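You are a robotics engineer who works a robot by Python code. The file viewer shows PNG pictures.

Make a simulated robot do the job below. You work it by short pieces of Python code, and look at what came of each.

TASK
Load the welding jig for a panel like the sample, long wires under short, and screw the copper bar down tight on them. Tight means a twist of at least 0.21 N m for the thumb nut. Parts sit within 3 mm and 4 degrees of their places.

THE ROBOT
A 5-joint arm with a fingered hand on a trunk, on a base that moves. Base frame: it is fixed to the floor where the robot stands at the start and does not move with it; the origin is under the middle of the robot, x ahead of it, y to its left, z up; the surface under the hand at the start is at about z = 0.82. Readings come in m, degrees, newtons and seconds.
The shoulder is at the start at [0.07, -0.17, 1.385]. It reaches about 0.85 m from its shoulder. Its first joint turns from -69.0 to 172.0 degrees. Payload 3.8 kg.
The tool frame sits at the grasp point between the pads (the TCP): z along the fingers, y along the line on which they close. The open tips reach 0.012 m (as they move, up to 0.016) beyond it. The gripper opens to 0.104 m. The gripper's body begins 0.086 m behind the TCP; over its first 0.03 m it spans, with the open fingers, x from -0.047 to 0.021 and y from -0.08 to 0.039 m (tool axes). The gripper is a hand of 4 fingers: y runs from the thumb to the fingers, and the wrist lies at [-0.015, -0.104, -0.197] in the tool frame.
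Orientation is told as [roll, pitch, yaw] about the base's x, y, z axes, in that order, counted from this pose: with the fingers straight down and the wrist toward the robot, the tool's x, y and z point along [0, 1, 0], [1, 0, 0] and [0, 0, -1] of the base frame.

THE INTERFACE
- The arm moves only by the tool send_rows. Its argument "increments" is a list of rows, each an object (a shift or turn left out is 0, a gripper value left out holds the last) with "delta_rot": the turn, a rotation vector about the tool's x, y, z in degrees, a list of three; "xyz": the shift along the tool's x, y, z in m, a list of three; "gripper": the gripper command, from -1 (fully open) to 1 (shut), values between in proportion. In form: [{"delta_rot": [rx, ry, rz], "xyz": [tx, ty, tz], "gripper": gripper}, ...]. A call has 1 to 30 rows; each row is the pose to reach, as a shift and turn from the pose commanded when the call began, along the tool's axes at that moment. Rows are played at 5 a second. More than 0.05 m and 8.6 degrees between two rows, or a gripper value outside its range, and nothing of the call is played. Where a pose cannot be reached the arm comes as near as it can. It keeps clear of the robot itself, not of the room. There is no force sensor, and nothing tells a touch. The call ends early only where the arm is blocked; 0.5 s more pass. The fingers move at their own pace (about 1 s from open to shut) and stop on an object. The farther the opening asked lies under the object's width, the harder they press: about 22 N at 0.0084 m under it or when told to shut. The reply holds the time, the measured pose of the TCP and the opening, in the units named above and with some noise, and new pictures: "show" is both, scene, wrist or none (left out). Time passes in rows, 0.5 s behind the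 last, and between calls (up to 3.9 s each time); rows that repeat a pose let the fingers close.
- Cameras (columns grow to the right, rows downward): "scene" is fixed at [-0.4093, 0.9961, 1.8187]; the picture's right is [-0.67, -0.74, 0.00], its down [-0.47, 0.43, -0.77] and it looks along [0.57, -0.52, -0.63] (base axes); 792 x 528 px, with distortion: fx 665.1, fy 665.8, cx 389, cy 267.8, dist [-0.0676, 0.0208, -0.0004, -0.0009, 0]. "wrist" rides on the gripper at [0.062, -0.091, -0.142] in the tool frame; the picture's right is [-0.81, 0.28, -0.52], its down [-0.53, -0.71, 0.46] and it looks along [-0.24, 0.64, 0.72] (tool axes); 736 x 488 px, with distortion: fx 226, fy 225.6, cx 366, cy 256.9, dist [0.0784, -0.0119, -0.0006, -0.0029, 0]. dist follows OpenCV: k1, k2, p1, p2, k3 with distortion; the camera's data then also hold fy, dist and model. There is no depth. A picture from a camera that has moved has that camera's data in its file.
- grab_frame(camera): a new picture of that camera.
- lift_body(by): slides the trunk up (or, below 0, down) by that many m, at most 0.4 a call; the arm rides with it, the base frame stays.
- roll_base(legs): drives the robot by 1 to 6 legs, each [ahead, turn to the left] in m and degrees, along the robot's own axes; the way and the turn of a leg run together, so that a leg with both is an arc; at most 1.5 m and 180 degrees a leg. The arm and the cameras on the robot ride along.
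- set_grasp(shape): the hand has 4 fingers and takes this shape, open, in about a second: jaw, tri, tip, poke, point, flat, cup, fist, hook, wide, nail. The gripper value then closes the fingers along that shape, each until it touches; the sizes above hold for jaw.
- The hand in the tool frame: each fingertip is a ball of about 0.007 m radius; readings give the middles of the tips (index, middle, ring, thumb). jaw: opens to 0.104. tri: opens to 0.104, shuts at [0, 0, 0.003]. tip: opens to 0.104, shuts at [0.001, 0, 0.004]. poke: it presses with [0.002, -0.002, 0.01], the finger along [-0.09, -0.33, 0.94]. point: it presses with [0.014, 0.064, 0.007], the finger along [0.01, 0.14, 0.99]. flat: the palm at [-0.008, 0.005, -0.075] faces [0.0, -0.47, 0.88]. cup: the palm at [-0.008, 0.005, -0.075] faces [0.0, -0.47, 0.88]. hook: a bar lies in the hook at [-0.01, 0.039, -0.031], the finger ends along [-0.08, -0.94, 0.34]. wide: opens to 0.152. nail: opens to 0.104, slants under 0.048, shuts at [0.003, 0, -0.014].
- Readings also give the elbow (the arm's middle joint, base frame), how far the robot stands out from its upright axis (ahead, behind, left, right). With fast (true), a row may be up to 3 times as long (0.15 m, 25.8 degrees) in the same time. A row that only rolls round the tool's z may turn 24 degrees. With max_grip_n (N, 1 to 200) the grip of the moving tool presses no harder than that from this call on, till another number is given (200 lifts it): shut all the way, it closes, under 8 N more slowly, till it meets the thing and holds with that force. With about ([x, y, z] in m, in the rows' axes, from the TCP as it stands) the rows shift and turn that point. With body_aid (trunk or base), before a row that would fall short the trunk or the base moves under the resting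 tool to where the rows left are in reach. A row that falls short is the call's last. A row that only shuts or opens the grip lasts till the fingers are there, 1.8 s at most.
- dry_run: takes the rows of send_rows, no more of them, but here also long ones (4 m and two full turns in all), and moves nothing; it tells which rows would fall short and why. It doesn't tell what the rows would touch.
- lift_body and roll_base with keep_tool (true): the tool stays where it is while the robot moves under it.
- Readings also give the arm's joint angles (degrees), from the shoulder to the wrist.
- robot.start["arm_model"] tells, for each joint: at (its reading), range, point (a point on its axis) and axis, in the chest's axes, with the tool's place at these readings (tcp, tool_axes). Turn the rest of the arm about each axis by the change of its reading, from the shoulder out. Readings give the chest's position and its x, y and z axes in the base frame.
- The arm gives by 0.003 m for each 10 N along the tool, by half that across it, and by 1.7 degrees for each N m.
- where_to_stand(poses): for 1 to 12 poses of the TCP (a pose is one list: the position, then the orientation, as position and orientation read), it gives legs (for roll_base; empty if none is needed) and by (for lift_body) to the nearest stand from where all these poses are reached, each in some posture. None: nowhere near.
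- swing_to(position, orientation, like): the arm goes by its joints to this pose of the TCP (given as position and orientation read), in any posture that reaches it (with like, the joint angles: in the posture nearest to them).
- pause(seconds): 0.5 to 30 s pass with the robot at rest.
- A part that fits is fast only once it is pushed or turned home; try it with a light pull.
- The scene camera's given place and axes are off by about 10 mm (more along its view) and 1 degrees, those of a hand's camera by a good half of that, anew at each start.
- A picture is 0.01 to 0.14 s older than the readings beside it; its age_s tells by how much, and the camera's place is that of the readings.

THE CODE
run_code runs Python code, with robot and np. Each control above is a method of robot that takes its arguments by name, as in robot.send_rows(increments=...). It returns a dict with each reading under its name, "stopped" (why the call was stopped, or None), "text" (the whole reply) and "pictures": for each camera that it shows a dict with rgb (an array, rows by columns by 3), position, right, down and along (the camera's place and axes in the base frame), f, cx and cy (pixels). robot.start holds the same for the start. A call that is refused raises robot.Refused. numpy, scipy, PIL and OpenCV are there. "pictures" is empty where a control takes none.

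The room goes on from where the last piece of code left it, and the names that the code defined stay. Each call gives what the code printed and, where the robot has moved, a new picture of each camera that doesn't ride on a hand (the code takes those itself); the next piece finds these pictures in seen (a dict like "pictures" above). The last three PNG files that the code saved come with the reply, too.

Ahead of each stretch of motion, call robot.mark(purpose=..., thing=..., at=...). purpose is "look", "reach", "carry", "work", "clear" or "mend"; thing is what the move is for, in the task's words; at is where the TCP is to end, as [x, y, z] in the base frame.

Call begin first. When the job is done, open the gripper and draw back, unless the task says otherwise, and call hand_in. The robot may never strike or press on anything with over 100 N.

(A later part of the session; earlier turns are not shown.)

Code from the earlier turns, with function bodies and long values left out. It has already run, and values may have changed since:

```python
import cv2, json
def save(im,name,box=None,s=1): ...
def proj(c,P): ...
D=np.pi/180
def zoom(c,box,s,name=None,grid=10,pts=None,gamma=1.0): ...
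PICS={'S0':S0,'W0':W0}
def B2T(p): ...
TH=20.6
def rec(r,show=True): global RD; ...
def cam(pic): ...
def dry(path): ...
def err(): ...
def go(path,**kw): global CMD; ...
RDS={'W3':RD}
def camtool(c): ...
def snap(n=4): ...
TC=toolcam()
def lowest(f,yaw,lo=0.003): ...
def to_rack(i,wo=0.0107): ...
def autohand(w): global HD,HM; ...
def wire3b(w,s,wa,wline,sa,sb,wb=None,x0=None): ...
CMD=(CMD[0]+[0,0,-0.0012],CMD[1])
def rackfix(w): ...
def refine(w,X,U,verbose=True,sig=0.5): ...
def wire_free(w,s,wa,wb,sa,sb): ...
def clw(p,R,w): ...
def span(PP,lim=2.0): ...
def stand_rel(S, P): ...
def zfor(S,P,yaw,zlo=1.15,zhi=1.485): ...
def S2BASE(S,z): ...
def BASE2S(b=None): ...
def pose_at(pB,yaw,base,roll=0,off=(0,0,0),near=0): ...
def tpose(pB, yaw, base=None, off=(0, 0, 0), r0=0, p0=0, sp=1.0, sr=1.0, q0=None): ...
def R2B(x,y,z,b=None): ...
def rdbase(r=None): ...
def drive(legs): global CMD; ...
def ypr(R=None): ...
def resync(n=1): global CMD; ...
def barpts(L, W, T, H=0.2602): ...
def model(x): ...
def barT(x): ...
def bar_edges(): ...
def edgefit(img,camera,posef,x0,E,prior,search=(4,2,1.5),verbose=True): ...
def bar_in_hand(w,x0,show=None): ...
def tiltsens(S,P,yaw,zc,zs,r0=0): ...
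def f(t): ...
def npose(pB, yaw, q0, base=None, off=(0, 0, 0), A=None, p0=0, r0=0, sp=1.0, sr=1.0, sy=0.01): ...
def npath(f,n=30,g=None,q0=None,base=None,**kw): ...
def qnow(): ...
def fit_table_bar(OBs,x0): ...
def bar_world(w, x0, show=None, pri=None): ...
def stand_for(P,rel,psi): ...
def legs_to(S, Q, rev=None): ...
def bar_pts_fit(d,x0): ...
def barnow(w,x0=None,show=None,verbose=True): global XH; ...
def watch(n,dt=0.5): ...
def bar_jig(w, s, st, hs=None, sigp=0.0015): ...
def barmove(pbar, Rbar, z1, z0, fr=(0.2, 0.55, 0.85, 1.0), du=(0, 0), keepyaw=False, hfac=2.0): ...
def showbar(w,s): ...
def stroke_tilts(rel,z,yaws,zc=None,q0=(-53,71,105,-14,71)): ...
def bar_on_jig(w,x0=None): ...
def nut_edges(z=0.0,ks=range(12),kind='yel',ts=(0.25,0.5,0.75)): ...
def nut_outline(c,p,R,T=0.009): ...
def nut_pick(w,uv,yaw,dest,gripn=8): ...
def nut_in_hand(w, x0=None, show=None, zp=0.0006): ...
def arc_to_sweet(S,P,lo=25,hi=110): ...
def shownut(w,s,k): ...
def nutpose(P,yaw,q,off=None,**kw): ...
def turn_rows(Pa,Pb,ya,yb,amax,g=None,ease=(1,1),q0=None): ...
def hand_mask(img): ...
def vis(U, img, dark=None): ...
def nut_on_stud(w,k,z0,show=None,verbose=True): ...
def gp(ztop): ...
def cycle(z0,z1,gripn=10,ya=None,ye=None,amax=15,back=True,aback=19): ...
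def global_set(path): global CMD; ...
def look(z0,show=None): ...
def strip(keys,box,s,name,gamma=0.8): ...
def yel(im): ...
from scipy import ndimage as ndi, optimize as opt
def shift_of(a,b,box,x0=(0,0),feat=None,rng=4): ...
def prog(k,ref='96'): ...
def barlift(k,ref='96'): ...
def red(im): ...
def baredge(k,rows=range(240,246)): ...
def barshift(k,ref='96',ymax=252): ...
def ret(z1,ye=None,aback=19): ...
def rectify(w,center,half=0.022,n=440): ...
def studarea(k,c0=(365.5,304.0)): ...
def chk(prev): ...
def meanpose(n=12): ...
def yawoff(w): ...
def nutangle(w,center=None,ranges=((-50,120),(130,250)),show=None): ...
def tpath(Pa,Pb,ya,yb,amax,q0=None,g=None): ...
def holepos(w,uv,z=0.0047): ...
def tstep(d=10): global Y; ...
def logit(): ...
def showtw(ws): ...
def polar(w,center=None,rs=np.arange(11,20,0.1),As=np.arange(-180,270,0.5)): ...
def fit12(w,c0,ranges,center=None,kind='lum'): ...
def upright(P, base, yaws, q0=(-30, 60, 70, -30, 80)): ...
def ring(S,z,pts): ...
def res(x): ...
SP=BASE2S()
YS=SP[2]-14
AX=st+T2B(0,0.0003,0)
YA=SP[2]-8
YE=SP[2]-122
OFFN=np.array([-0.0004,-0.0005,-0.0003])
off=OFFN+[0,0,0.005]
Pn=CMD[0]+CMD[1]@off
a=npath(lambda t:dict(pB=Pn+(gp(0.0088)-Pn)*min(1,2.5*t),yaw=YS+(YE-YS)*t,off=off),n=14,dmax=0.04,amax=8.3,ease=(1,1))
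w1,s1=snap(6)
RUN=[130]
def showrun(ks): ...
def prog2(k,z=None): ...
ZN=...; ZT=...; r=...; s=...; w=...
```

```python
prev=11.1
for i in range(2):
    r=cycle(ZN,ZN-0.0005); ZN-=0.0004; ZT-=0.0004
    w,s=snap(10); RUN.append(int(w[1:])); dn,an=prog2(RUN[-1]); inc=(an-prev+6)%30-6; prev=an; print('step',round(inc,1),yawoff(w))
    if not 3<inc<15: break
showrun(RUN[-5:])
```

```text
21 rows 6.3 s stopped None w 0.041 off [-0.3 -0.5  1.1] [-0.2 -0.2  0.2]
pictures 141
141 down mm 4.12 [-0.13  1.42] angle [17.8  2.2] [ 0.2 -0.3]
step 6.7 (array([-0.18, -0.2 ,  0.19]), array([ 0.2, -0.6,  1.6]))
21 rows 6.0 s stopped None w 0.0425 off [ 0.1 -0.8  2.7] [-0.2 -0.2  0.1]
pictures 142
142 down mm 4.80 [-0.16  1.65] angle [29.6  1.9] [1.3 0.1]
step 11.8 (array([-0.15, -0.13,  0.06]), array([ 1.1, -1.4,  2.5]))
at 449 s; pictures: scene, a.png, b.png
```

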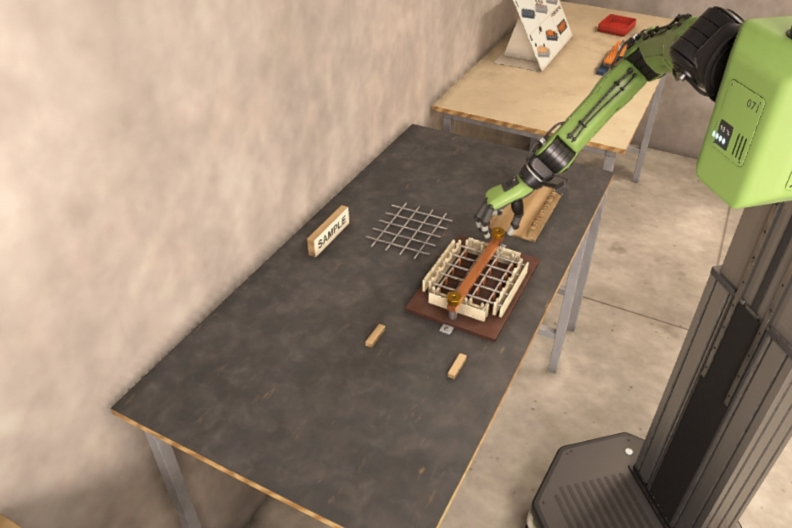

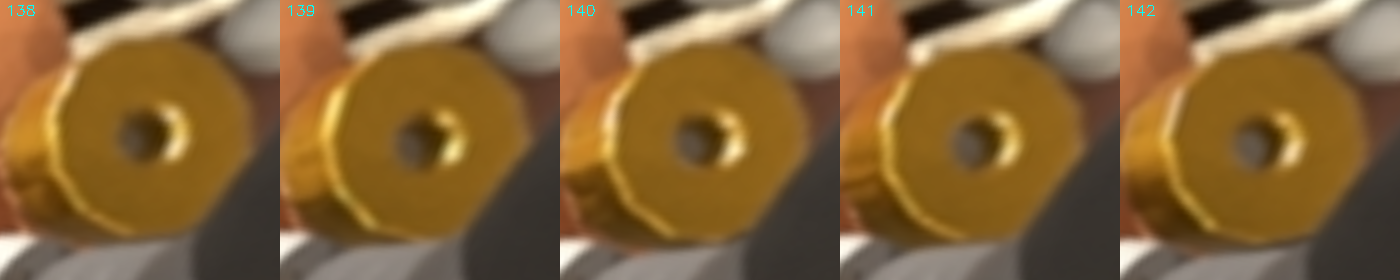

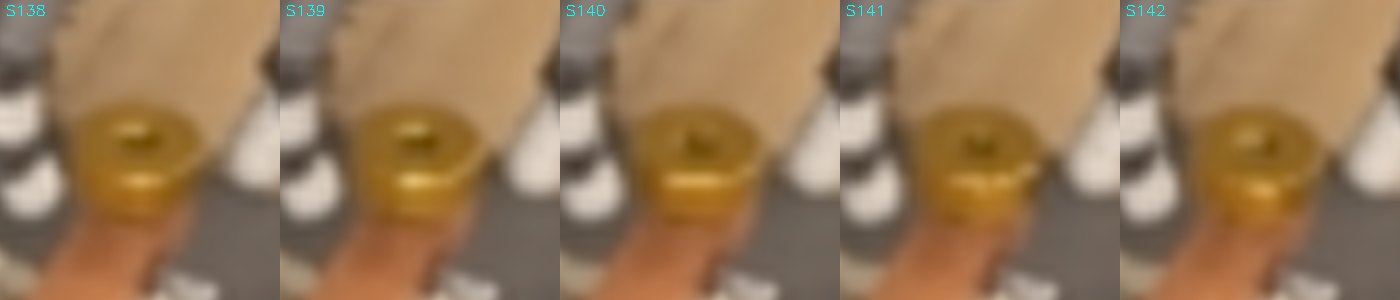

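```python
ZN=0.0023; Y=YA; q=qnow(); OFFT=np.array([0.0001,-0.0003,0.0047]); TW=[]; GV=[]
p,R=camtool(PICS['W142']); print('nut in tool now',(R.T@(AX+[0,0,0.0047]-p)*1000).round(1))
def logit():
    w,s=snap(10); p,R=camtool(PICS[w]); cp=cam(w)['position']-AX; az=np.degrees(np.arctan2(cp[1],cp[0]))%360
    a=nutangle(w,ranges=((az-170,az-140),(az-55,az+25))); g=yawoff(w); GV.append(g[0][2])
    print('   hand yaw %.1f'%ypr()[0],'az %.0f'%az,'give',*g,'nut in tool',(R.T@(AX+[0,0,0.0047]-p)*1000).round(1),'angle',a[0][2:],a[1]); TW.append(w); return w
s=npose(gp(ZN),Y,q,off=OFFT); robot.mark(purpose='work',thing='second thumb nut',at=np.array(s[0]).tolist())
go([(s[0],s[1],None),(s[0],s[1],1.0),(s[0],s[1],None)],max_grip_n=200); logit()
for i in range(2):
    tstep()
    if abs(RD['fingertips'][3][0])>0.0055: break
def showtw(ws):
    ims=[rectify(j,AX+[0,0,0.0047],n=330) for j in ws]
    for im,j in zip(ims,ws): cv2.putText(im,j,(5,15),0,0.5,(0,255,255),1)
    save(np.hstack(ims),'a.png'); strip(['S'+w[1:] for w in ws],(484,218,512,248),12,'b.png')
showtw(['W142']+TW)
```

```text
nut in tool now [ 0.1 -0.7 -0.2]
stopped: None | t 451.0 pos [0.3755, -0.0424, 0.8869] ori [-0.6, -2.6, 53.7] w 0.0224 q [-47.5, 60.2, 0.0, 101.8, 0.0, -18.3, 65.9] base [-0.1462, -0.0814, 61.7] chest [-0.1468, -0.0796, 1.416]
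  off (mm) [-0.5 -1.2  1.8] deg [-0.23 -0.01  0.07] tips [[0.0091, 0.0188, 0.0042], [-0.0091, 0.0193, 0.0032], [-0.0245, -0.007, -0.0623], [0.0013, -0.0201, 0.0033]]
   ["joints allow a turn about the tool's z of: [0.0, 0.0]"]
pictures 143
   hand yaw 33.0 az 199 give [-0.27 -0.04  0.01] [-0.  -1.5  2. ] nut in tool [-0.   0.6 -2.9] angle [0.9 1.2] [-0.3 -0.3]
stopped: None | t 451.9 pos [0.3768, -0.0411, 0.887] ori [-0.5, -1.5, 43.6] w 0.0215 q [-45.6, 57.8, 0.0, 104.5, 0.0, -28.1, 71.1] base [-0.1462, -0.0815, 61.7] chest [-0.1475, -0.0805, 1.4161]
  off (mm) [0.7 0.1 1.9] deg [-0.35 -0.24 -0.03] tips [[0.0092, 0.0163, 0.0031], [-0.0088, 0.0179, 0.004], [-0.0251, -0.0052, -0.0651], [-0.0009, -0.0199, 0.0027]]
   ["joints allow a turn about the tool's z of: [0.0, 0.0]"]
pictures 144
   hand yaw 23.0 az 188 give [-0.28 -0.25 -0.08] [ 1.1 -0.4  1.7] nut in tool [-0.4 -0.9 -3.2] angle [25.  3.] [ 1. -0.]
stopped: None | t 452.7 pos [0.3771, -0.041, 0.8872] ori [-0.4, -1.0, 33.5] w 0.0217 q [-43.2, 54.8, 0.0, 106.7, 0.0, -37.8, 75.6] base [-0.1462, -0.0815, 61.7] chest [-0.1479, -0.0806, 1.4155]
  off (mm) [1.  0.2 2.1] deg [-0.26 -0.33 -0.12] tips [[0.0102, 0.0169, 0.0046], [-0.0087, 0.0193, 0.0029], [-0.0248, -0.004, -0.0655], [-0.0006, -0.0213, 0.003]]
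   ["joints allow a turn about the tool's z of: [10.0, 0.0]"]
pictures 145
   hand yaw 13.0 az 177 give [-0.27 -0.36 -0.16] [ 1.9 -0.4  2. ] nut in tool [-0.4 -1.8 -2.9] angle [17.3  1.4] [ 3.7 -0.3]
at 453 s; pictures: scene, a.png, b.png
```

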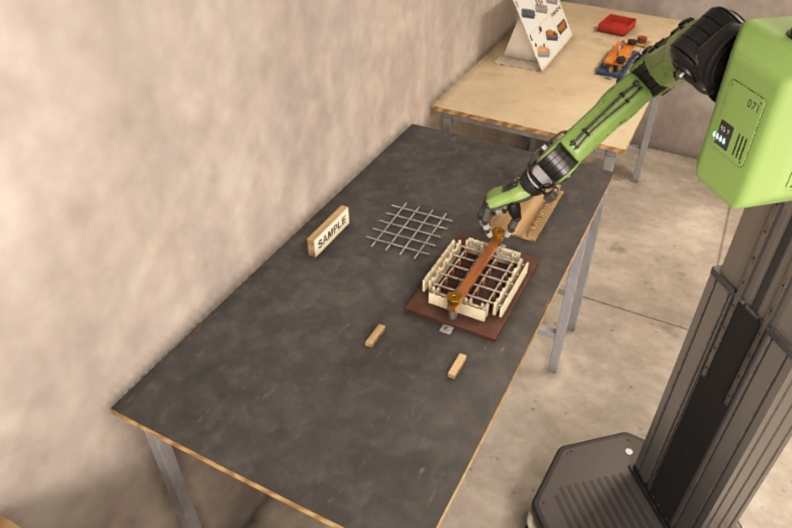

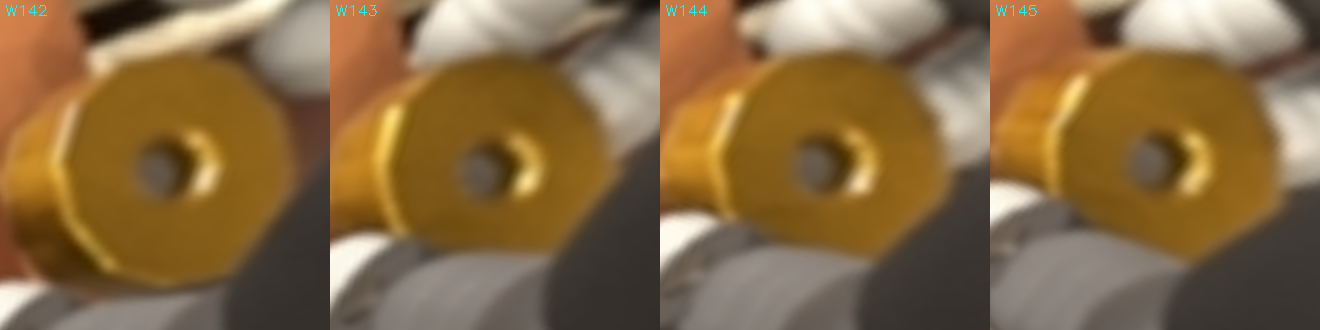

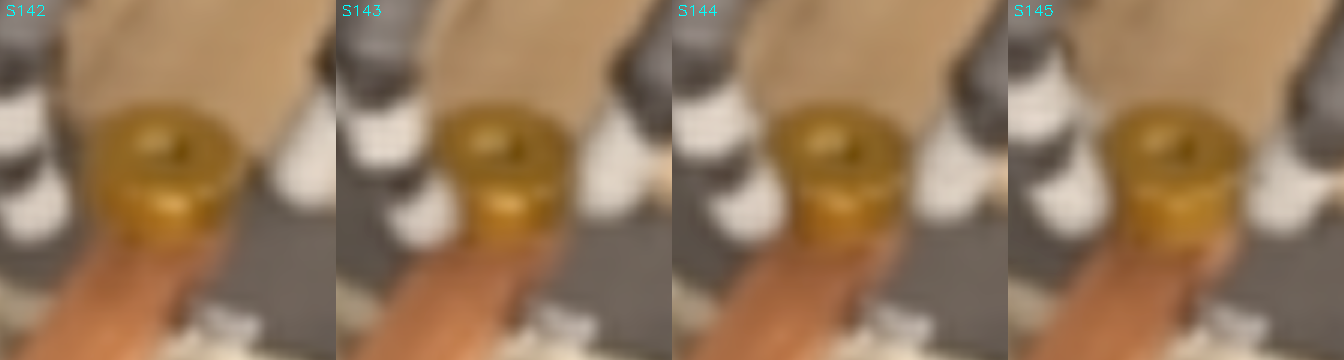

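```python
for i in range(4):
    tstep(); e=B2T(err()[0])[:2]-np.array([1.3,-0.7])
    if abs(RD['fingertips'][3][0])>0.0035 or GV[-1]>0.2 or np.linalg.norm(e)>2.5: break
showtw(TW[-5:])
```

```text
stopped: None | t 453.6 pos [0.3776, -0.0405, 0.8866] ori [-0.3, -0.5, 23.7] w 0.0218 q [-40.4, 51.7, 0.0, 108.3, 0.0, -46.9, 79.7] base [-0.1462, -0.0815, 61.7] chest [-0.1477, -0.0806, 1.4154]
  off (mm) [1.4 0.7 1.5] deg [-0.23 -0.23  0.08] tips [[0.0083, 0.016, 0.0041], [-0.0087, 0.0181, 0.0034], [-0.0248, -0.004, -0.0655], [-0.0006, -0.0213, 0.003]]
   ["joints allow a turn about the tool's z of: [10.0, -10.0]"]
pictures 146
   hand yaw 3.0 az 167 give [-0.23 -0.24  0.02] [ 2.4 -0.2  2.6] nut in tool [-0.8 -2.2 -2.3] angle [nan  0.] [ 5.4 -1.9]
stopped: None | t 455.2 pos [0.3782, -0.0406, 0.8879] ori [-0.3, 0.2, 13.8] w 0.0213 q [-37.6, 48.9, 0.0, 109.6, 0.0, -55.9, 84.0] base [-0.1462, -0.0814, 61.7] chest [-0.1465, -0.0809, 1.4148]
  off (mm) [2.  0.7 2.8] deg [-0.32  0.05  0.18] tips [[0.0098, 0.0162, 0.0039], [-0.0079, 0.018, 0.0039], [-0.0248, -0.004, -0.0655], [0.0008, -0.0206, 0.0026]]
   ["joints allow a turn about the tool's z of: [0.0, -10.0]"]
pictures 147
   hand yaw -7.0 az 157 give [-0.35 -0.02  0.19] [ 2.1 -0.4  2.9] nut in tool [-0.9 -1.9 -2. ] angle [21.   0.9] [ 3.3 -1. ]
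stopped: None | t 456.1 pos [0.3779, -0.0408, 0.8879] ori [-0.3, 0.7, 3.9] w 0.0219 q [-34.2, 45.8, 0.0, 109.9, 0.0, -64.6, 88.1] base [-0.1461, -0.0814, 61.7] chest [-0.1469, -0.0797, 1.4147]
  off (mm) [1.7 0.5 2.8] deg [-0.33  0.11  0.29] tips [[0.0093, 0.0172, 0.0039], [-0.0093, 0.0179, 0.0033], [-0.0248, -0.004, -0.0655], [0.001, -0.02, 0.003]]
   ["joints allow a turn about the tool's z of: [0.0, -20.0]"]
pictures 148
   hand yaw -17.0 az 147 give [-0.4   0.04  0.22] [ 2.1 -1.1  2.4] nut in tool [-0.4 -1.8 -2.4] angle [10.9  2.3] [1.6 0.4]
at 456 s; pictures: scene, a.png, b.png
```

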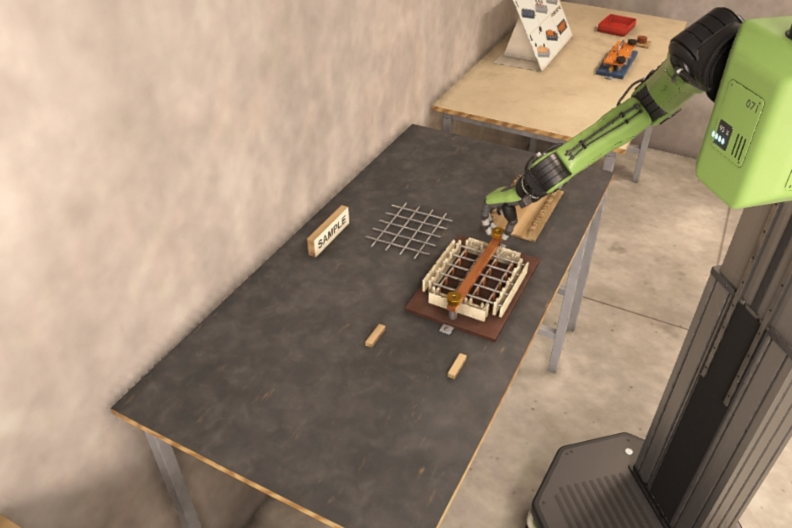

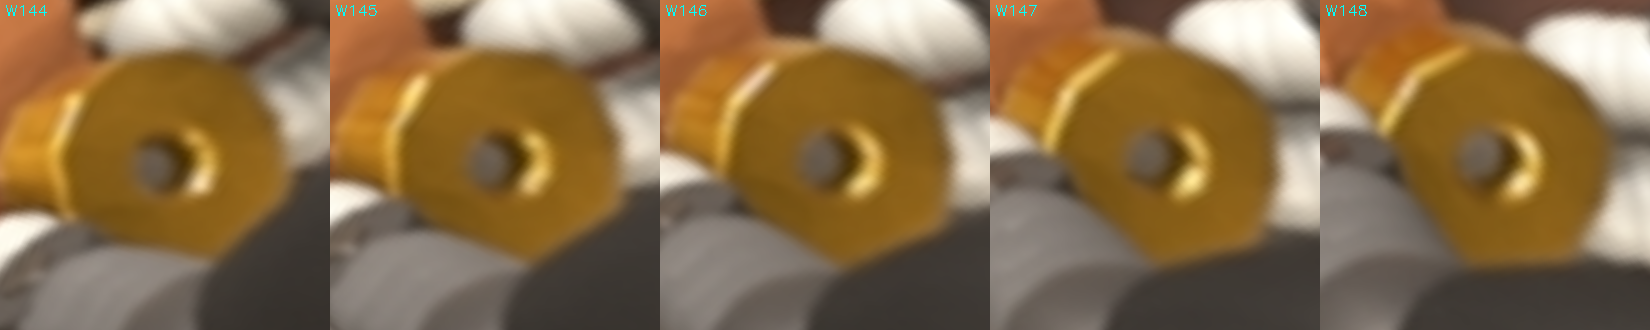

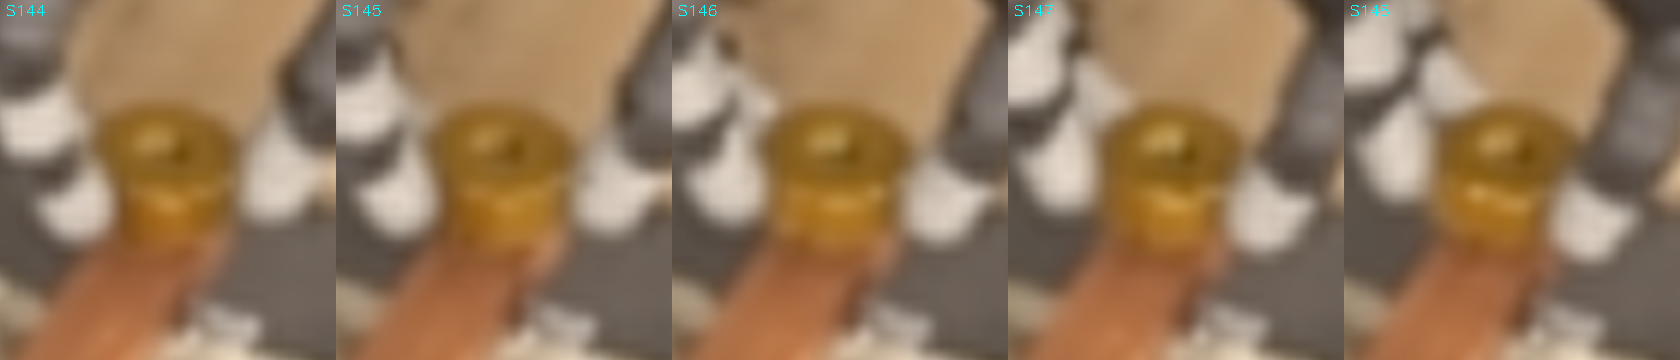

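```python
for i in range(5):
    tstep(); e=B2T(err()[0])[:2]-np.array([2.0,-0.7])
    if abs(RD['fingertips'][3][0])>0.0025 or GV[-1]>0.42 or np.linalg.norm(e)>2.5: break
showtw(TW[-5:])
```

```text
stopped: None | t 456.9 pos [0.3779, -0.0406, 0.8879] ori [-0.2, 1.0, -6.0] w 0.0211 q [-30.8, 43.0, 0.0, 109.7, 0.0, -72.5, 92.6] base [-0.1462, -0.0814, 61.7] chest [-0.1466, -0.0794, 1.4147]
  off (mm) [1.6 0.8 2.8] deg [-0.24 -0.    0.39] tips [[0.0093, 0.0172, 0.0039], [-0.0093, 0.0179, 0.0033], [-0.0248, -0.004, -0.0655], [-0.0005, -0.0198, 0.0017]]
   ["joints allow a turn about the tool's z of: [0.0, -20.0]"]
pictures 149
   hand yaw -27.0 az 136 give [-0.22 -0.05  0.28] [2.3 0.3 2.1] nut in tool [-2.1 -1.3 -2.7] angle [1.2 1.8] [0.2 2.7]
stopped: None | t 457.7 pos [0.378, -0.0402, 0.8881] ori [-0.1, 1.4, -15.9] w 0.0209 q [-27.2, 40.5, 0.0, 108.9, 0.0, -80.1, 97.1] base [-0.1462, -0.0814, 61.7] chest [-0.1464, -0.0796, 1.4148]
  off (mm) [1.7 1.2 3. ] deg [-0.11  0.05  0.49] tips [[0.0093, 0.0172, 0.0039], [-0.0089, 0.0193, 0.0033], [-0.0248, -0.004, -0.0655], [-0.0009, -0.0203, 0.0023]]
   ["joints allow a turn about the tool's z of: [30.0, -20.0]"]
pictures 150
   hand yaw -37.0 az 126 give [-0.16  0.06  0.43] [2.2 0.  2.9] nut in tool [-1.9 -1.1 -2. ] angle [22.   0.4] [0.2 2. ]
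at 458 s; pictures: scene, a.png, b.png
```

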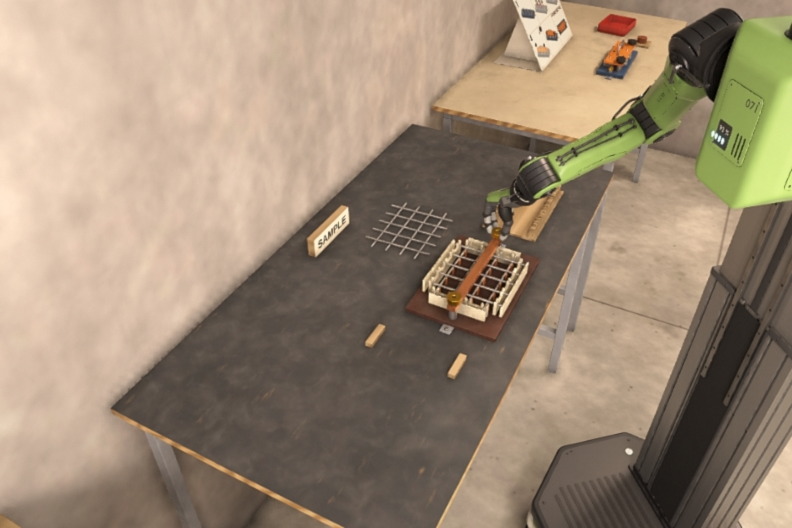

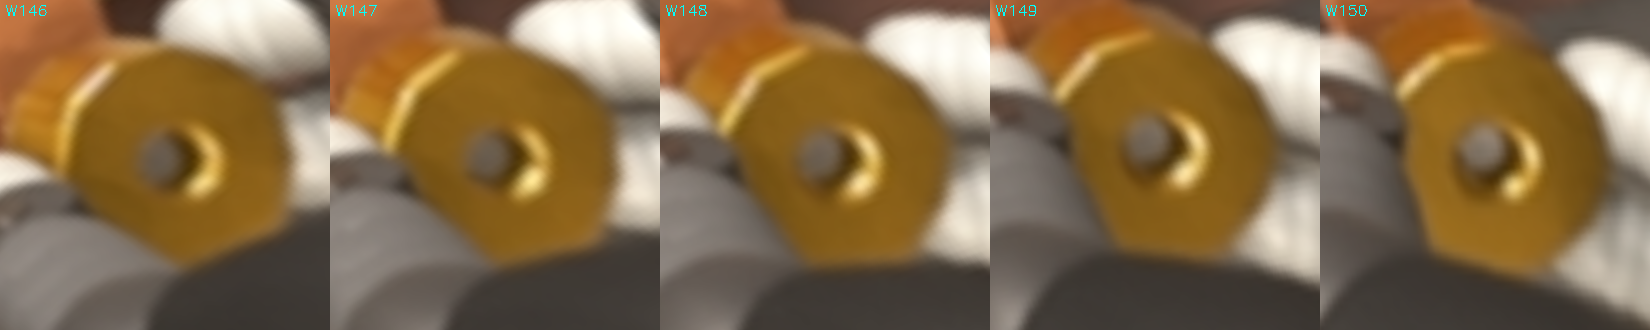

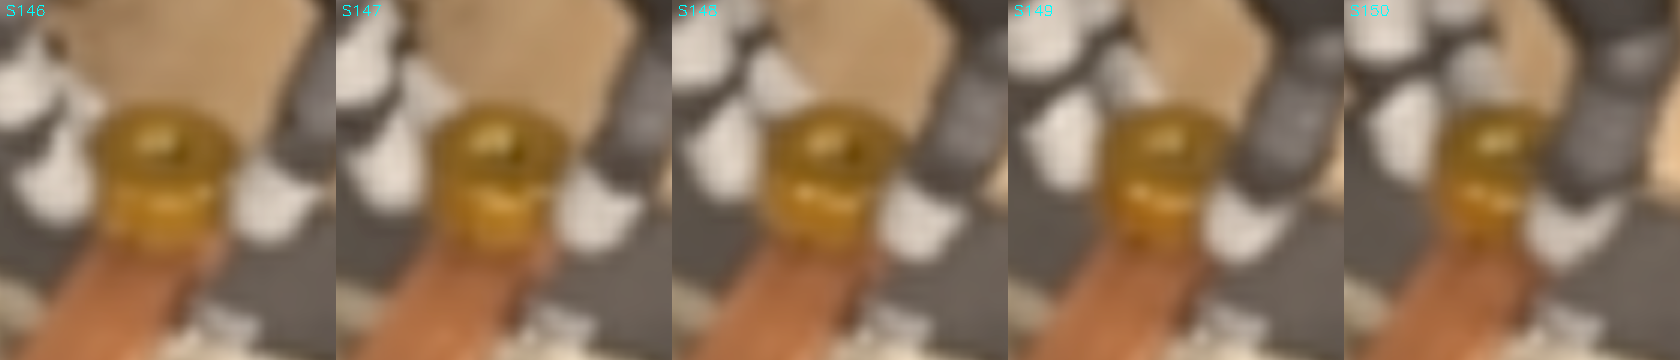

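```python
ims=[zoom(PICS[k],(340,275,395,330),7,None,10,gamma=0.7) for k in ('W148','W149','W150','W119')]; save(np.hstack(ims),'a.png')
print(proj(TC,[[0,-0.0005,-0.0025],[0.002,-0.0005,-0.0025],[-0.002,-0.0005,-0.0025]]))
```

```text
[[369.6585 300.7438]
 [367.65   299.5252]
 [371.6566 301.9569]]
at 458 s; pictures: a.png
```

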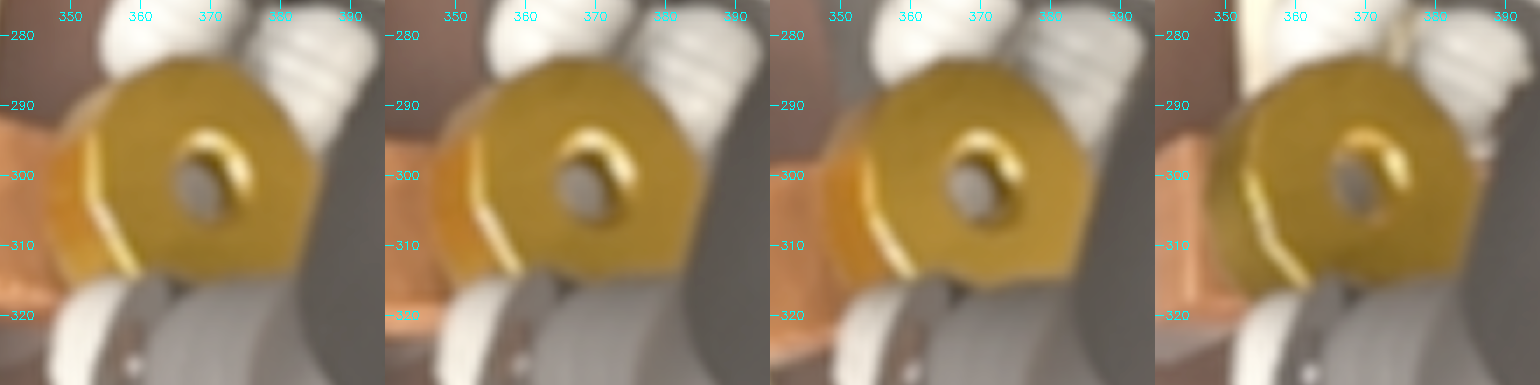

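```python
for i in range(3):
    tstep(6); e=B2T(err()[0])[:2]-np.array([2.2,-0.3])
    if abs(RD['fingertips'][3][0])>0.005 or GV[-1]>0.8 or np.linalg.norm(e)>2.5: break
showtw(TW[-5:]); save(np.hstack([zoom(PICS[k],(340,275,395,330),7,None,10,gamma=0.7) for k in TW[-4:]]),'c.png')
```

```text
stopped: None | t 458.4 pos [0.3786, -0.0401, 0.8882] ori [0.0, 1.5, -22.0] w 0.0206 q [-25.1, 39.2, 0.0, 108.1, 0.0, -84.2, 100.5] base [-0.1462, -0.0814, 61.7] chest [-0.1464, -0.0793, 1.4147]
  off (mm) [2.4 1.4 3.1] deg [0.01 0.   0.38] tips [[0.0086, 0.0149, 0.0043], [-0.0091, 0.0181, 0.0036], [-0.0248, -0.004, -0.0655], [-0.0022, -0.0196, 0.0026]]
   ["joints allow a turn about the tool's z of: [20.0, -30.0]"]
pictures 151
   hand yaw -43.0 az 120 give [ 0.   -0.02  0.36] [ 2.4 -0.4  2.9] nut in tool [-1.8 -1.3 -2. ] angle [5.8 0.2] [0.9 0.9]
stopped: None | t 459.2 pos [0.3784, -0.0407, 0.8879] ori [-0.2, 1.4, -28.1] w 0.0206 q [-22.7, 37.7, 0.0, 107.2, 0.0, -88.8, 103.3] base [-0.1461, -0.0814, 61.7] chest [-0.1448, -0.0794, 1.4151]
  off (mm) [2.2 0.8 2.8] deg [-0.19 -0.02  0.29] tips [[0.0086, 0.0149, 0.0043], [-0.0085, 0.0188, 0.0042], [-0.0248, -0.004, -0.0655], [-0.0022, -0.0196, 0.0026]]
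   ["joints allow a turn about the tool's z of: [20.0, -30.0]"]
pictures 152
   hand yaw -49.0 az 114 give [-0.2  -0.01  0.25] [ 2.2 -0.2  2.8] nut in tool [-1.9 -0.9 -2.1] angle [23.2  0.7] [0.  1.8]
stopped: None | t 459.9 pos [0.3783, -0.0409, 0.8878] ori [0.0, 1.5, -33.6] w 0.0209 q [-20.7, 36.6, 0.0, 106.1, 0.0, -92.5, 106.4] base [-0.1462, -0.0814, 61.7] chest [-0.1447, -0.0798, 1.4152]
  off (mm) [2.1 0.6 2.7] deg [0.13 0.03 0.78] tips [[0.0086, 0.0149, 0.0043], [-0.0095, 0.0173, 0.0021], [-0.0248, -0.004, -0.0655], [-0.0022, -0.0196, 0.0026]]
   ["joints allow a turn about the tool's z of: [10.0, -50.0]"]
pictures 153
   hand yaw -55.0 az 108 give [0.02 0.04 0.71] [ 3.1 -0.5  3.3] nut in tool [-2.4 -1.4 -1.6] angle [nan  0.] [3.5 0.3]
at 460 s; pictures: scene, a.png, b.png, c.png
```

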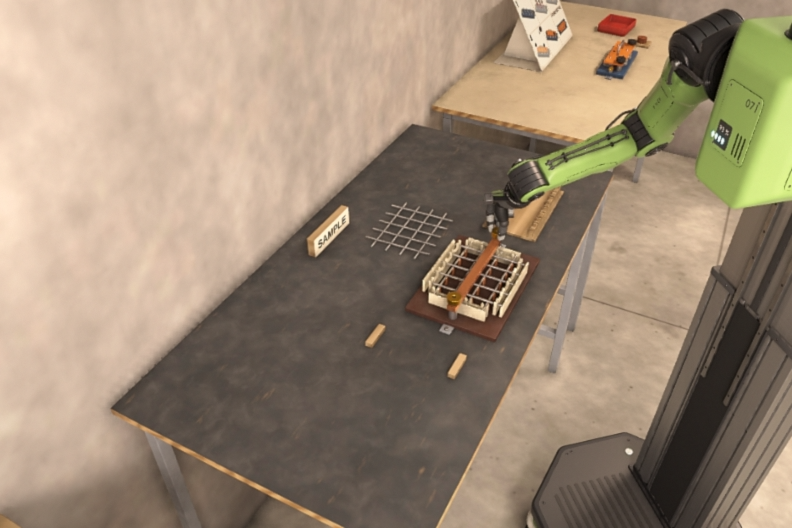

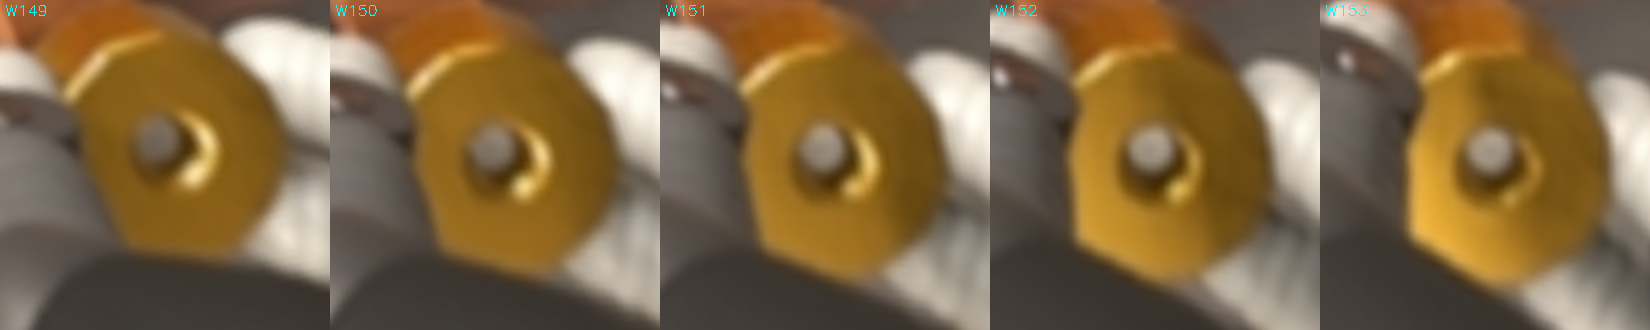

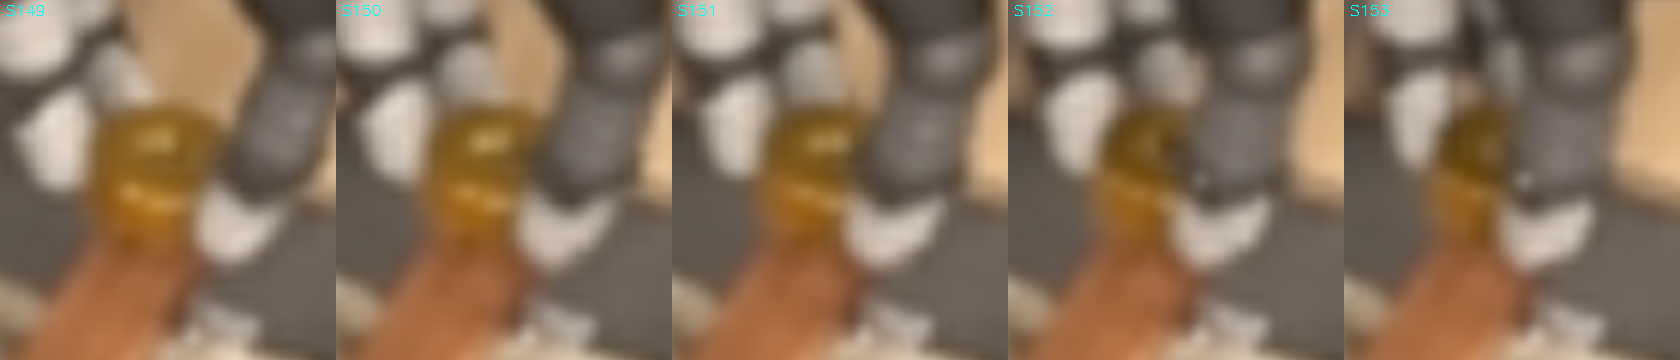

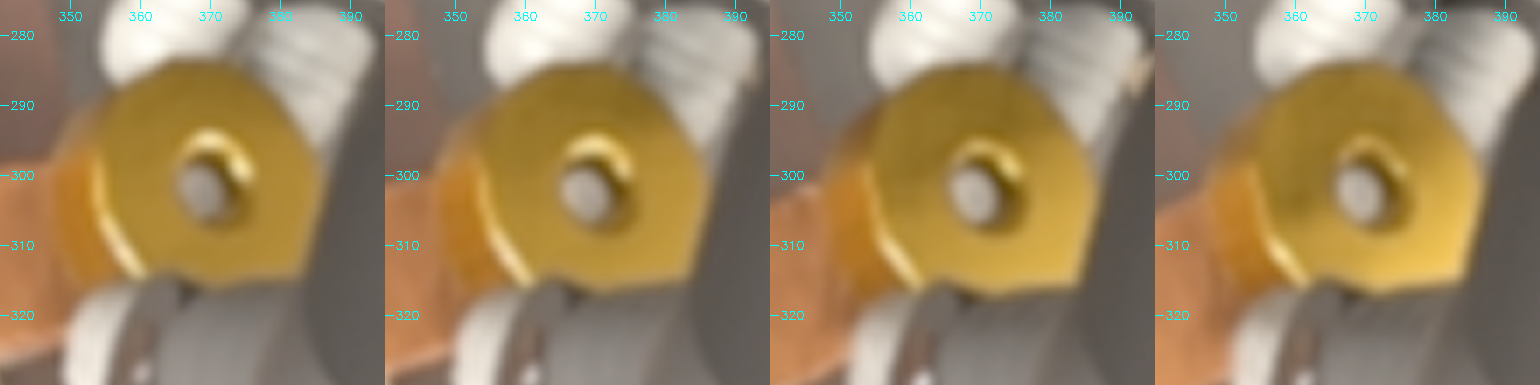

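```python
def rect_tool(w,z=-0.0025,half=0.022,n=440):
    g=np.linspace(-half,half,n); U,V=np.meshgrid(g,-g); P=np.stack([-U.ravel(),V.ravel(),0*U.ravel()+z],1)   # seen from above: right = -x, up = +y
    uv=proj(TC,P).reshape(n,n,2).astype(np.float32); return cv2.remap(PICS[w]['rgb'],uv[...,0],uv[...,1],cv2.INTER_CUBIC)
ks=list(range(143,154))+[115,116,117,118,119,120,110]
ims=[]
for k in ks:
    im=rect_tool(f'W{k}',n=280); im=(255*(im/255.)**0.75).astype(np.uint8); cv2.putText(im,str(k),(5,15),0,0.5,(0,255,255),1); ims.append(im)
save(np.vstack([np.hstack(ims[i:i+6]) for i in (0,6,12)]),'a.png')
```

```text
at 460 s; pictures: a.png
```

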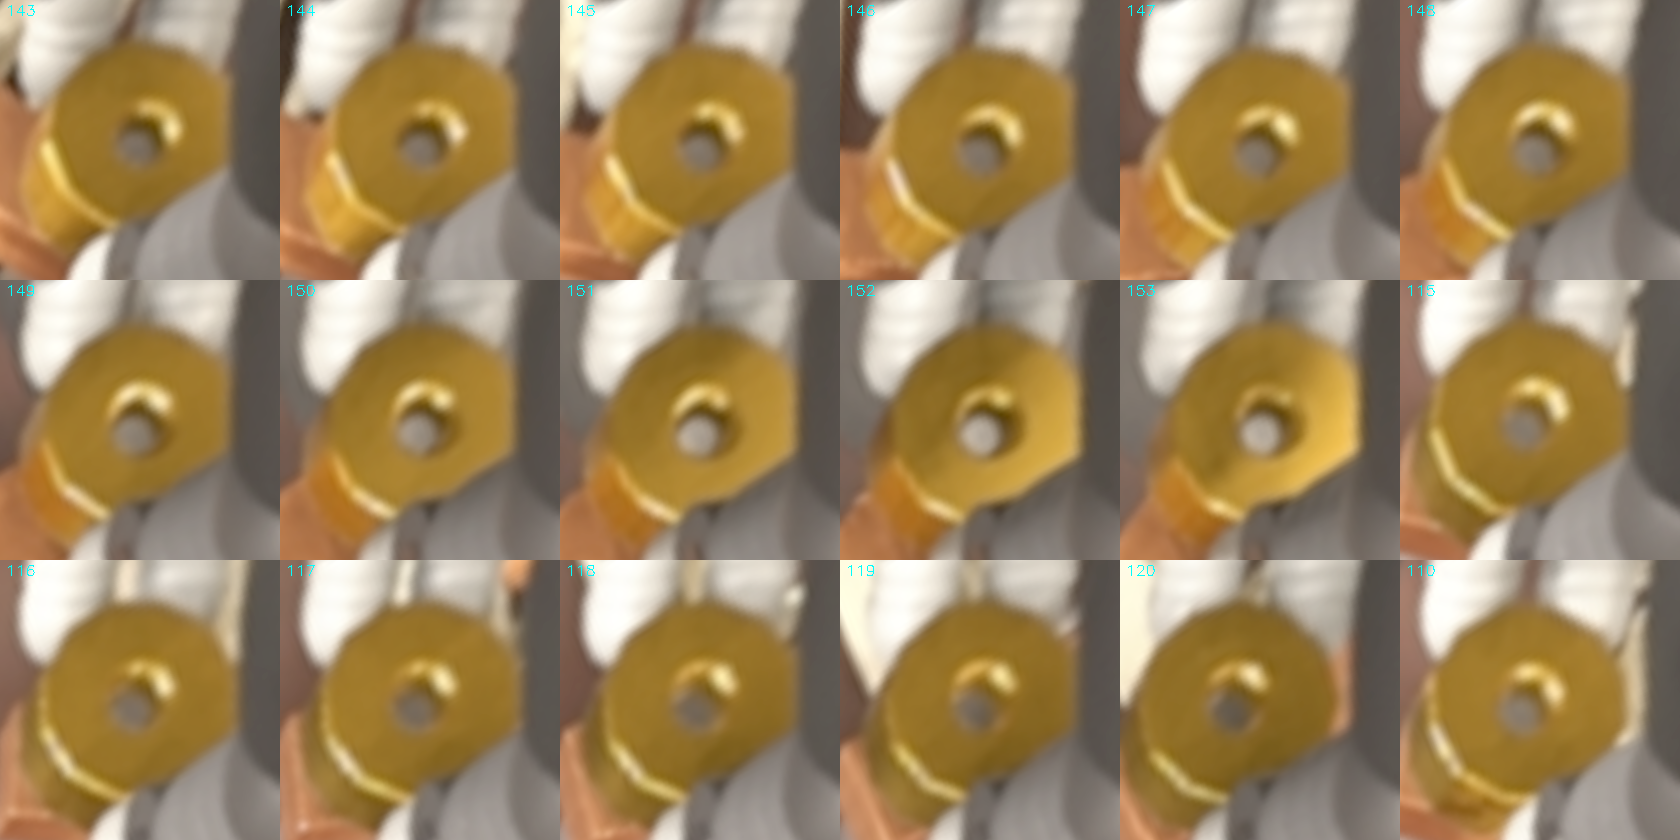

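```python
def hand_angle(w,show=False):
    n=440; im=rect_tool(w,n=n).astype(float); Yl=(im[...,1]-im[...,2])/(im.sum(2)+1); L=im[...,1]; c=np.array([223.,218.])
    for it in range(3):
        P=[];G=[]
        for g,(a0,a1) in enumerate(((45,172),(196,252))):
            for a in np.arange(a0,a1,1.5):
                rr=np.arange(125,180,0.5); xs=c[0]+rr*np.cos(a*D); ys=c[1]-rr*np.sin(a*D)
                if g==0: v=-np.gradient(ndi.gaussian_filter1d(ndi.map_coordinates(Yl,[ys,xs],order=1),4)); ok=v.max()>0.0012
                else: v=ndi.gaussian_filter1d(ndi.map_coordinates(L,[ys,xs],order=1),3); v=v-ndi.gaussian_filter1d(v,20); ok=v.max()>6
                if not ok: continue
                i=v.argmax(); ww=np.clip(v-0.5*v.max(),0,None)*(np.abs(rr-rr[i])<12); r=(ww*rr).sum()/ww.sum(); P.append([c[0]+r*np.cos(a*D),c[1]-r*np.sin(a*D)]); G.append(g)
        P=np.array(P); G=np.array(G); best=None
        for ph in range(0,30,5):
            def res(x):
                Q=(P-x[:2])*[1,-1]; a=np.arctan2(Q[:,1],Q[:,0])/D; dl=(a-x[2])%30-15
                return np.r_[np.hypot(*Q.T)*np.cos(dl*D*0.85)-np.where(G==0,x[3],x[3]+x[4]),(x[4]+2)*0.5]
            r=opt.least_squares(res,[c[0],c[1],ph,150,0],loss='cauchy',f_scale=1.2)
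            if best is None or r.cost<best.cost: best=r
        c=best.x[:2]
    return best.x[2]%30,((c-220)/10*[-1,-1]).round(1),best.x[3:].round(0),np.median(np.abs(best.fun)).round(2)
for k in list(range(143,154))+[110,115,116,117,118,119,120,121]:
    a=hand_angle(f'W{k}'); yaw=ypr(camtool(PICS[f'W{k}'])[1])[0]; print(k,'hand yaw %.1f'%yaw,'in hand %.1f'%a[0],'world %.1f'%((a[0]+yaw+TH)%30),a[1:], 'thumb x',RDS[f'W{k}']['fingertips'][3][0],'q',RDS[f'W{k}']['joint angles'][-1])
```

```text
143 hand yaw 33.0 in hand 5.0 world 28.7 (array([-0.1,  1. ]), array([141.,   5.]), np.float64(0.8)) thumb x 0.0013 q 65.9
144 hand yaw 23.0 in hand 9.8 world 23.3 (array([-0.9,  0.2]), array([144.,   2.]), np.float64(0.88)) thumb x -0.0009 q 71.1
145 hand yaw 12.9 in hand 11.4 world 14.9 (array([-0.9, -0.1]), array([145.,   3.]), np.float64(1.03)) thumb x -0.0006 q 75.6
146 hand yaw 3.0 in hand 8.0 world 1.7 (array([-1. , -0.7]), array([145.,   6.]), np.float64(0.98)) thumb x -0.0006 q 79.7
147 hand yaw -6.8 in hand 7.8 world 21.6 (array([-0.5, -0.4]), array([141.,  13.]), np.float64(0.84)) thumb x 0.0008 q 84.0
148 hand yaw -16.8 in hand 8.6 world 12.4 (array([-0.3,  0.1]), array([142.,  14.]), np.float64(0.96)) thumb x 0.001 q 88.1
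149 hand yaw -26.7 in hand 9.0 world 2.9 (array([-0.4,  0.1]), array([143.,  15.]), np.float64(0.97)) thumb x -0.0005 q 92.6
150 hand yaw -36.6 in hand 13.9 world 27.9 (array([-1.1,  0.4]), array([143.,  17.]), np.float64(1.05)) thumb x -0.0009 q 97.1
151 hand yaw -42.6 in hand 16.2 world 24.1 (array([-1.2, -0.4]), array([146.,  11.]), np.float64(1.15)) thumb x -0.0022 q 100.5
152 hand yaw -48.7 in hand 18.2 world 20.1 (array([-1.7, -0.5]), array([148.,   7.]), np.float64(1.08)) thumb x -0.0022 q 103.3
153 hand yaw -54.3 in hand 17.3 world 13.6 (array([-1.7, -0.3]), array([150.,   7.]), np.float64(1.34)) thumb x -0.0022 q 106.4
110 hand yaw 15.5 in hand 15.1 world 21.3 (array([ 2.1, -0.4]), array([144.,   5.]), np.float64(0.79)) thumb x -0.0062 q 85.0
115 hand yaw 13.2 in hand 6.6 world 10.4 (array([1.3, 0.2]), array([147.,   4.]), np.float64(0.72)) thumb x 0.0003 q 86.4
116 hand yaw 3.2 in hand 16.6 world 10.4 (array([0. , 0.2]), array([147.,   7.]), np.float64(0.73)) thumb x -0.003 q 90.5
117 hand yaw -6.7 in hand 21.9 world 5.8 (array([-0.5, -0.1]), array([149.,   5.]), np.float64(0.78)) thumb x -0.0043 q 95.4
118 hand yaw -16.4 in hand 22.8 world 27.0 (array([-0.8,  0. ]), array([148.,   8.]), np.float64(0.84)) thumb x -0.0029 q 100.0
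119 hand yaw -26.0 in hand 24.9 world 19.6 (array([-0.9, -0.3]), array([150.,   3.]), np.float64(0.95)) thumb x -0.0017 q 105.1
120 hand yaw -31.3 in hand 1.3 world 20.6 (array([ 3.3, -0.2]), array([147.,   6.]), np.float64(1.1)) thumb x 0.0005 q 107.9
121 hand yaw -31.5 in hand 30.0 world 19.0 (array([-0.3, -0.2]), array([155.,  -2.]), np.float64(1.38)) thumb x -0.0004 q 108.1
at 460 s; pictures: none, as the robot has not moved
```

```python
WA=[13.6]
def logit():
    w,s=snap(10); g=yawoff(w); GV.append(g[0][2]); a=hand_angle(w); yaw=ypr(camtool(PICS[w])[1])[0]; wa=(a[0]+yaw+TH)%30; d=(wa-WA[-1]+20)%30-20; WA.append(WA[-1]+d)
    print('   hand yaw %.1f'%yaw,'give',*g,'nut xy in hand',a[1],'angle in hand %.1f'%a[0],'world %.1f'%WA[-1],'step %.1f'%d,'res',a[3]); TW.append(w); return w
for i in range(3):
    tstep(7); e=B2T(err()[0])[:2]-np.array([2.5,-0.4])
    if abs(RD['fingertips'][3][0])>0.0055 or np.linalg.norm(e)>2.5 or WA[-1]-WA[-2]>-1.5: break
def showh(ws): 
    ims=[(255*(rect_tool(w,n=330)/255.)**0.75).astype(np.uint8) for w in ws]
    for im,j in zip(ims,ws): cv2.putText(im,j,(5,15),0,0.5,(0,255,255),1)
    save(np.hstack(ims),'c.png')
showtw(TW[-5:]); showh(TW[-5:])
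```

```text
stopped: None | t 460.6 pos [0.3784, -0.0409, 0.8879] ori [0.1, 1.3, -40.8] w 0.0209 q [-18.2, 35.3, 0.0, 104.6, 0.0, -96.7, 110.7] base [-0.1462, -0.0814, 61.7] chest [-0.1449, -0.0797, 1.4152]
  off (mm) [2.3 0.7 2.8] deg [0.3  0.01 0.58] tips [[0.0086, 0.0149, 0.0043], [-0.0095, 0.0173, 0.0021], [-0.0248, -0.004, -0.0655], [-0.0022, -0.0196, 0.0026]]
   ["joints allow a turn about the tool's z of: [10.0, 0.0]"]
pictures 154
   hand yaw -61.4 give [ 0.22 -0.05  0.59] [2.4 0.1 2.7] nut xy in hand [-1.5 -0.2] angle in hand 16.7 world 5.9 step -7.7 res 1.91
stopped: None | t 461.2 pos [0.3785, -0.041, 0.888] ori [0.1, 0.7, -47.4] w 0.0209 q [-15.8, 34.2, 0.0, 102.8, 0.0, -100.8, 114.6] base [-0.1462, -0.0814, 61.7] chest [-0.1451, -0.0796, 1.4151]
  off (mm) [2.5 0.6 2.9] deg [ 0.22 -0.07  0.98] tips [[0.0086, 0.0149, 0.0043], [-0.0106, 0.0194, 0.0034], [-0.0248, -0.004, -0.0655], [-0.0022, -0.0196, 0.0026]]
   ["joints allow a turn about the tool's z of: [0.0, 0.0]"]
pictures 155
   hand yaw -68.0 give [ 0.1  -0.1   0.99] [ 2.2 -1.   2.8] nut xy in hand [-1.   0.3] angle in hand 18.8 world 1.4 step -4.5 res 1.74
stopped: None | t 461.9 pos [0.3793, -0.0401, 0.8879] ori [0.2, -0.2, -54.7] w 0.021 q [-12.9, 33.0, 0.0, 100.6, 0.0, -105.1, 119.0] base [-0.1461, -0.0814, 61.7] chest [-0.1446, -0.0791, 1.4163]
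  off (mm) [3.3 1.4 2.8] deg [ 0.06 -0.16  0.68] tips [[0.0086, 0.0149, 0.0043], [-0.0106, 0.0189, 0.0046], [-0.0248, -0.004, -0.0655], [0.005, -0.0174, 0.0018]]
   ["joints allow a turn about the tool's z of: [0.0, 0.0]"]
pictures 156
   hand yaw -75.4 give [ 0.06 -0.15  0.6 ] [ 4.3 -0.4  2.9] nut xy in hand [-3.3 -1.9] angle in hand 24.0 world -0.8 step -2.2 res 1.05
at 462 s; pictures: scene, a.png, b.png, c.png
```

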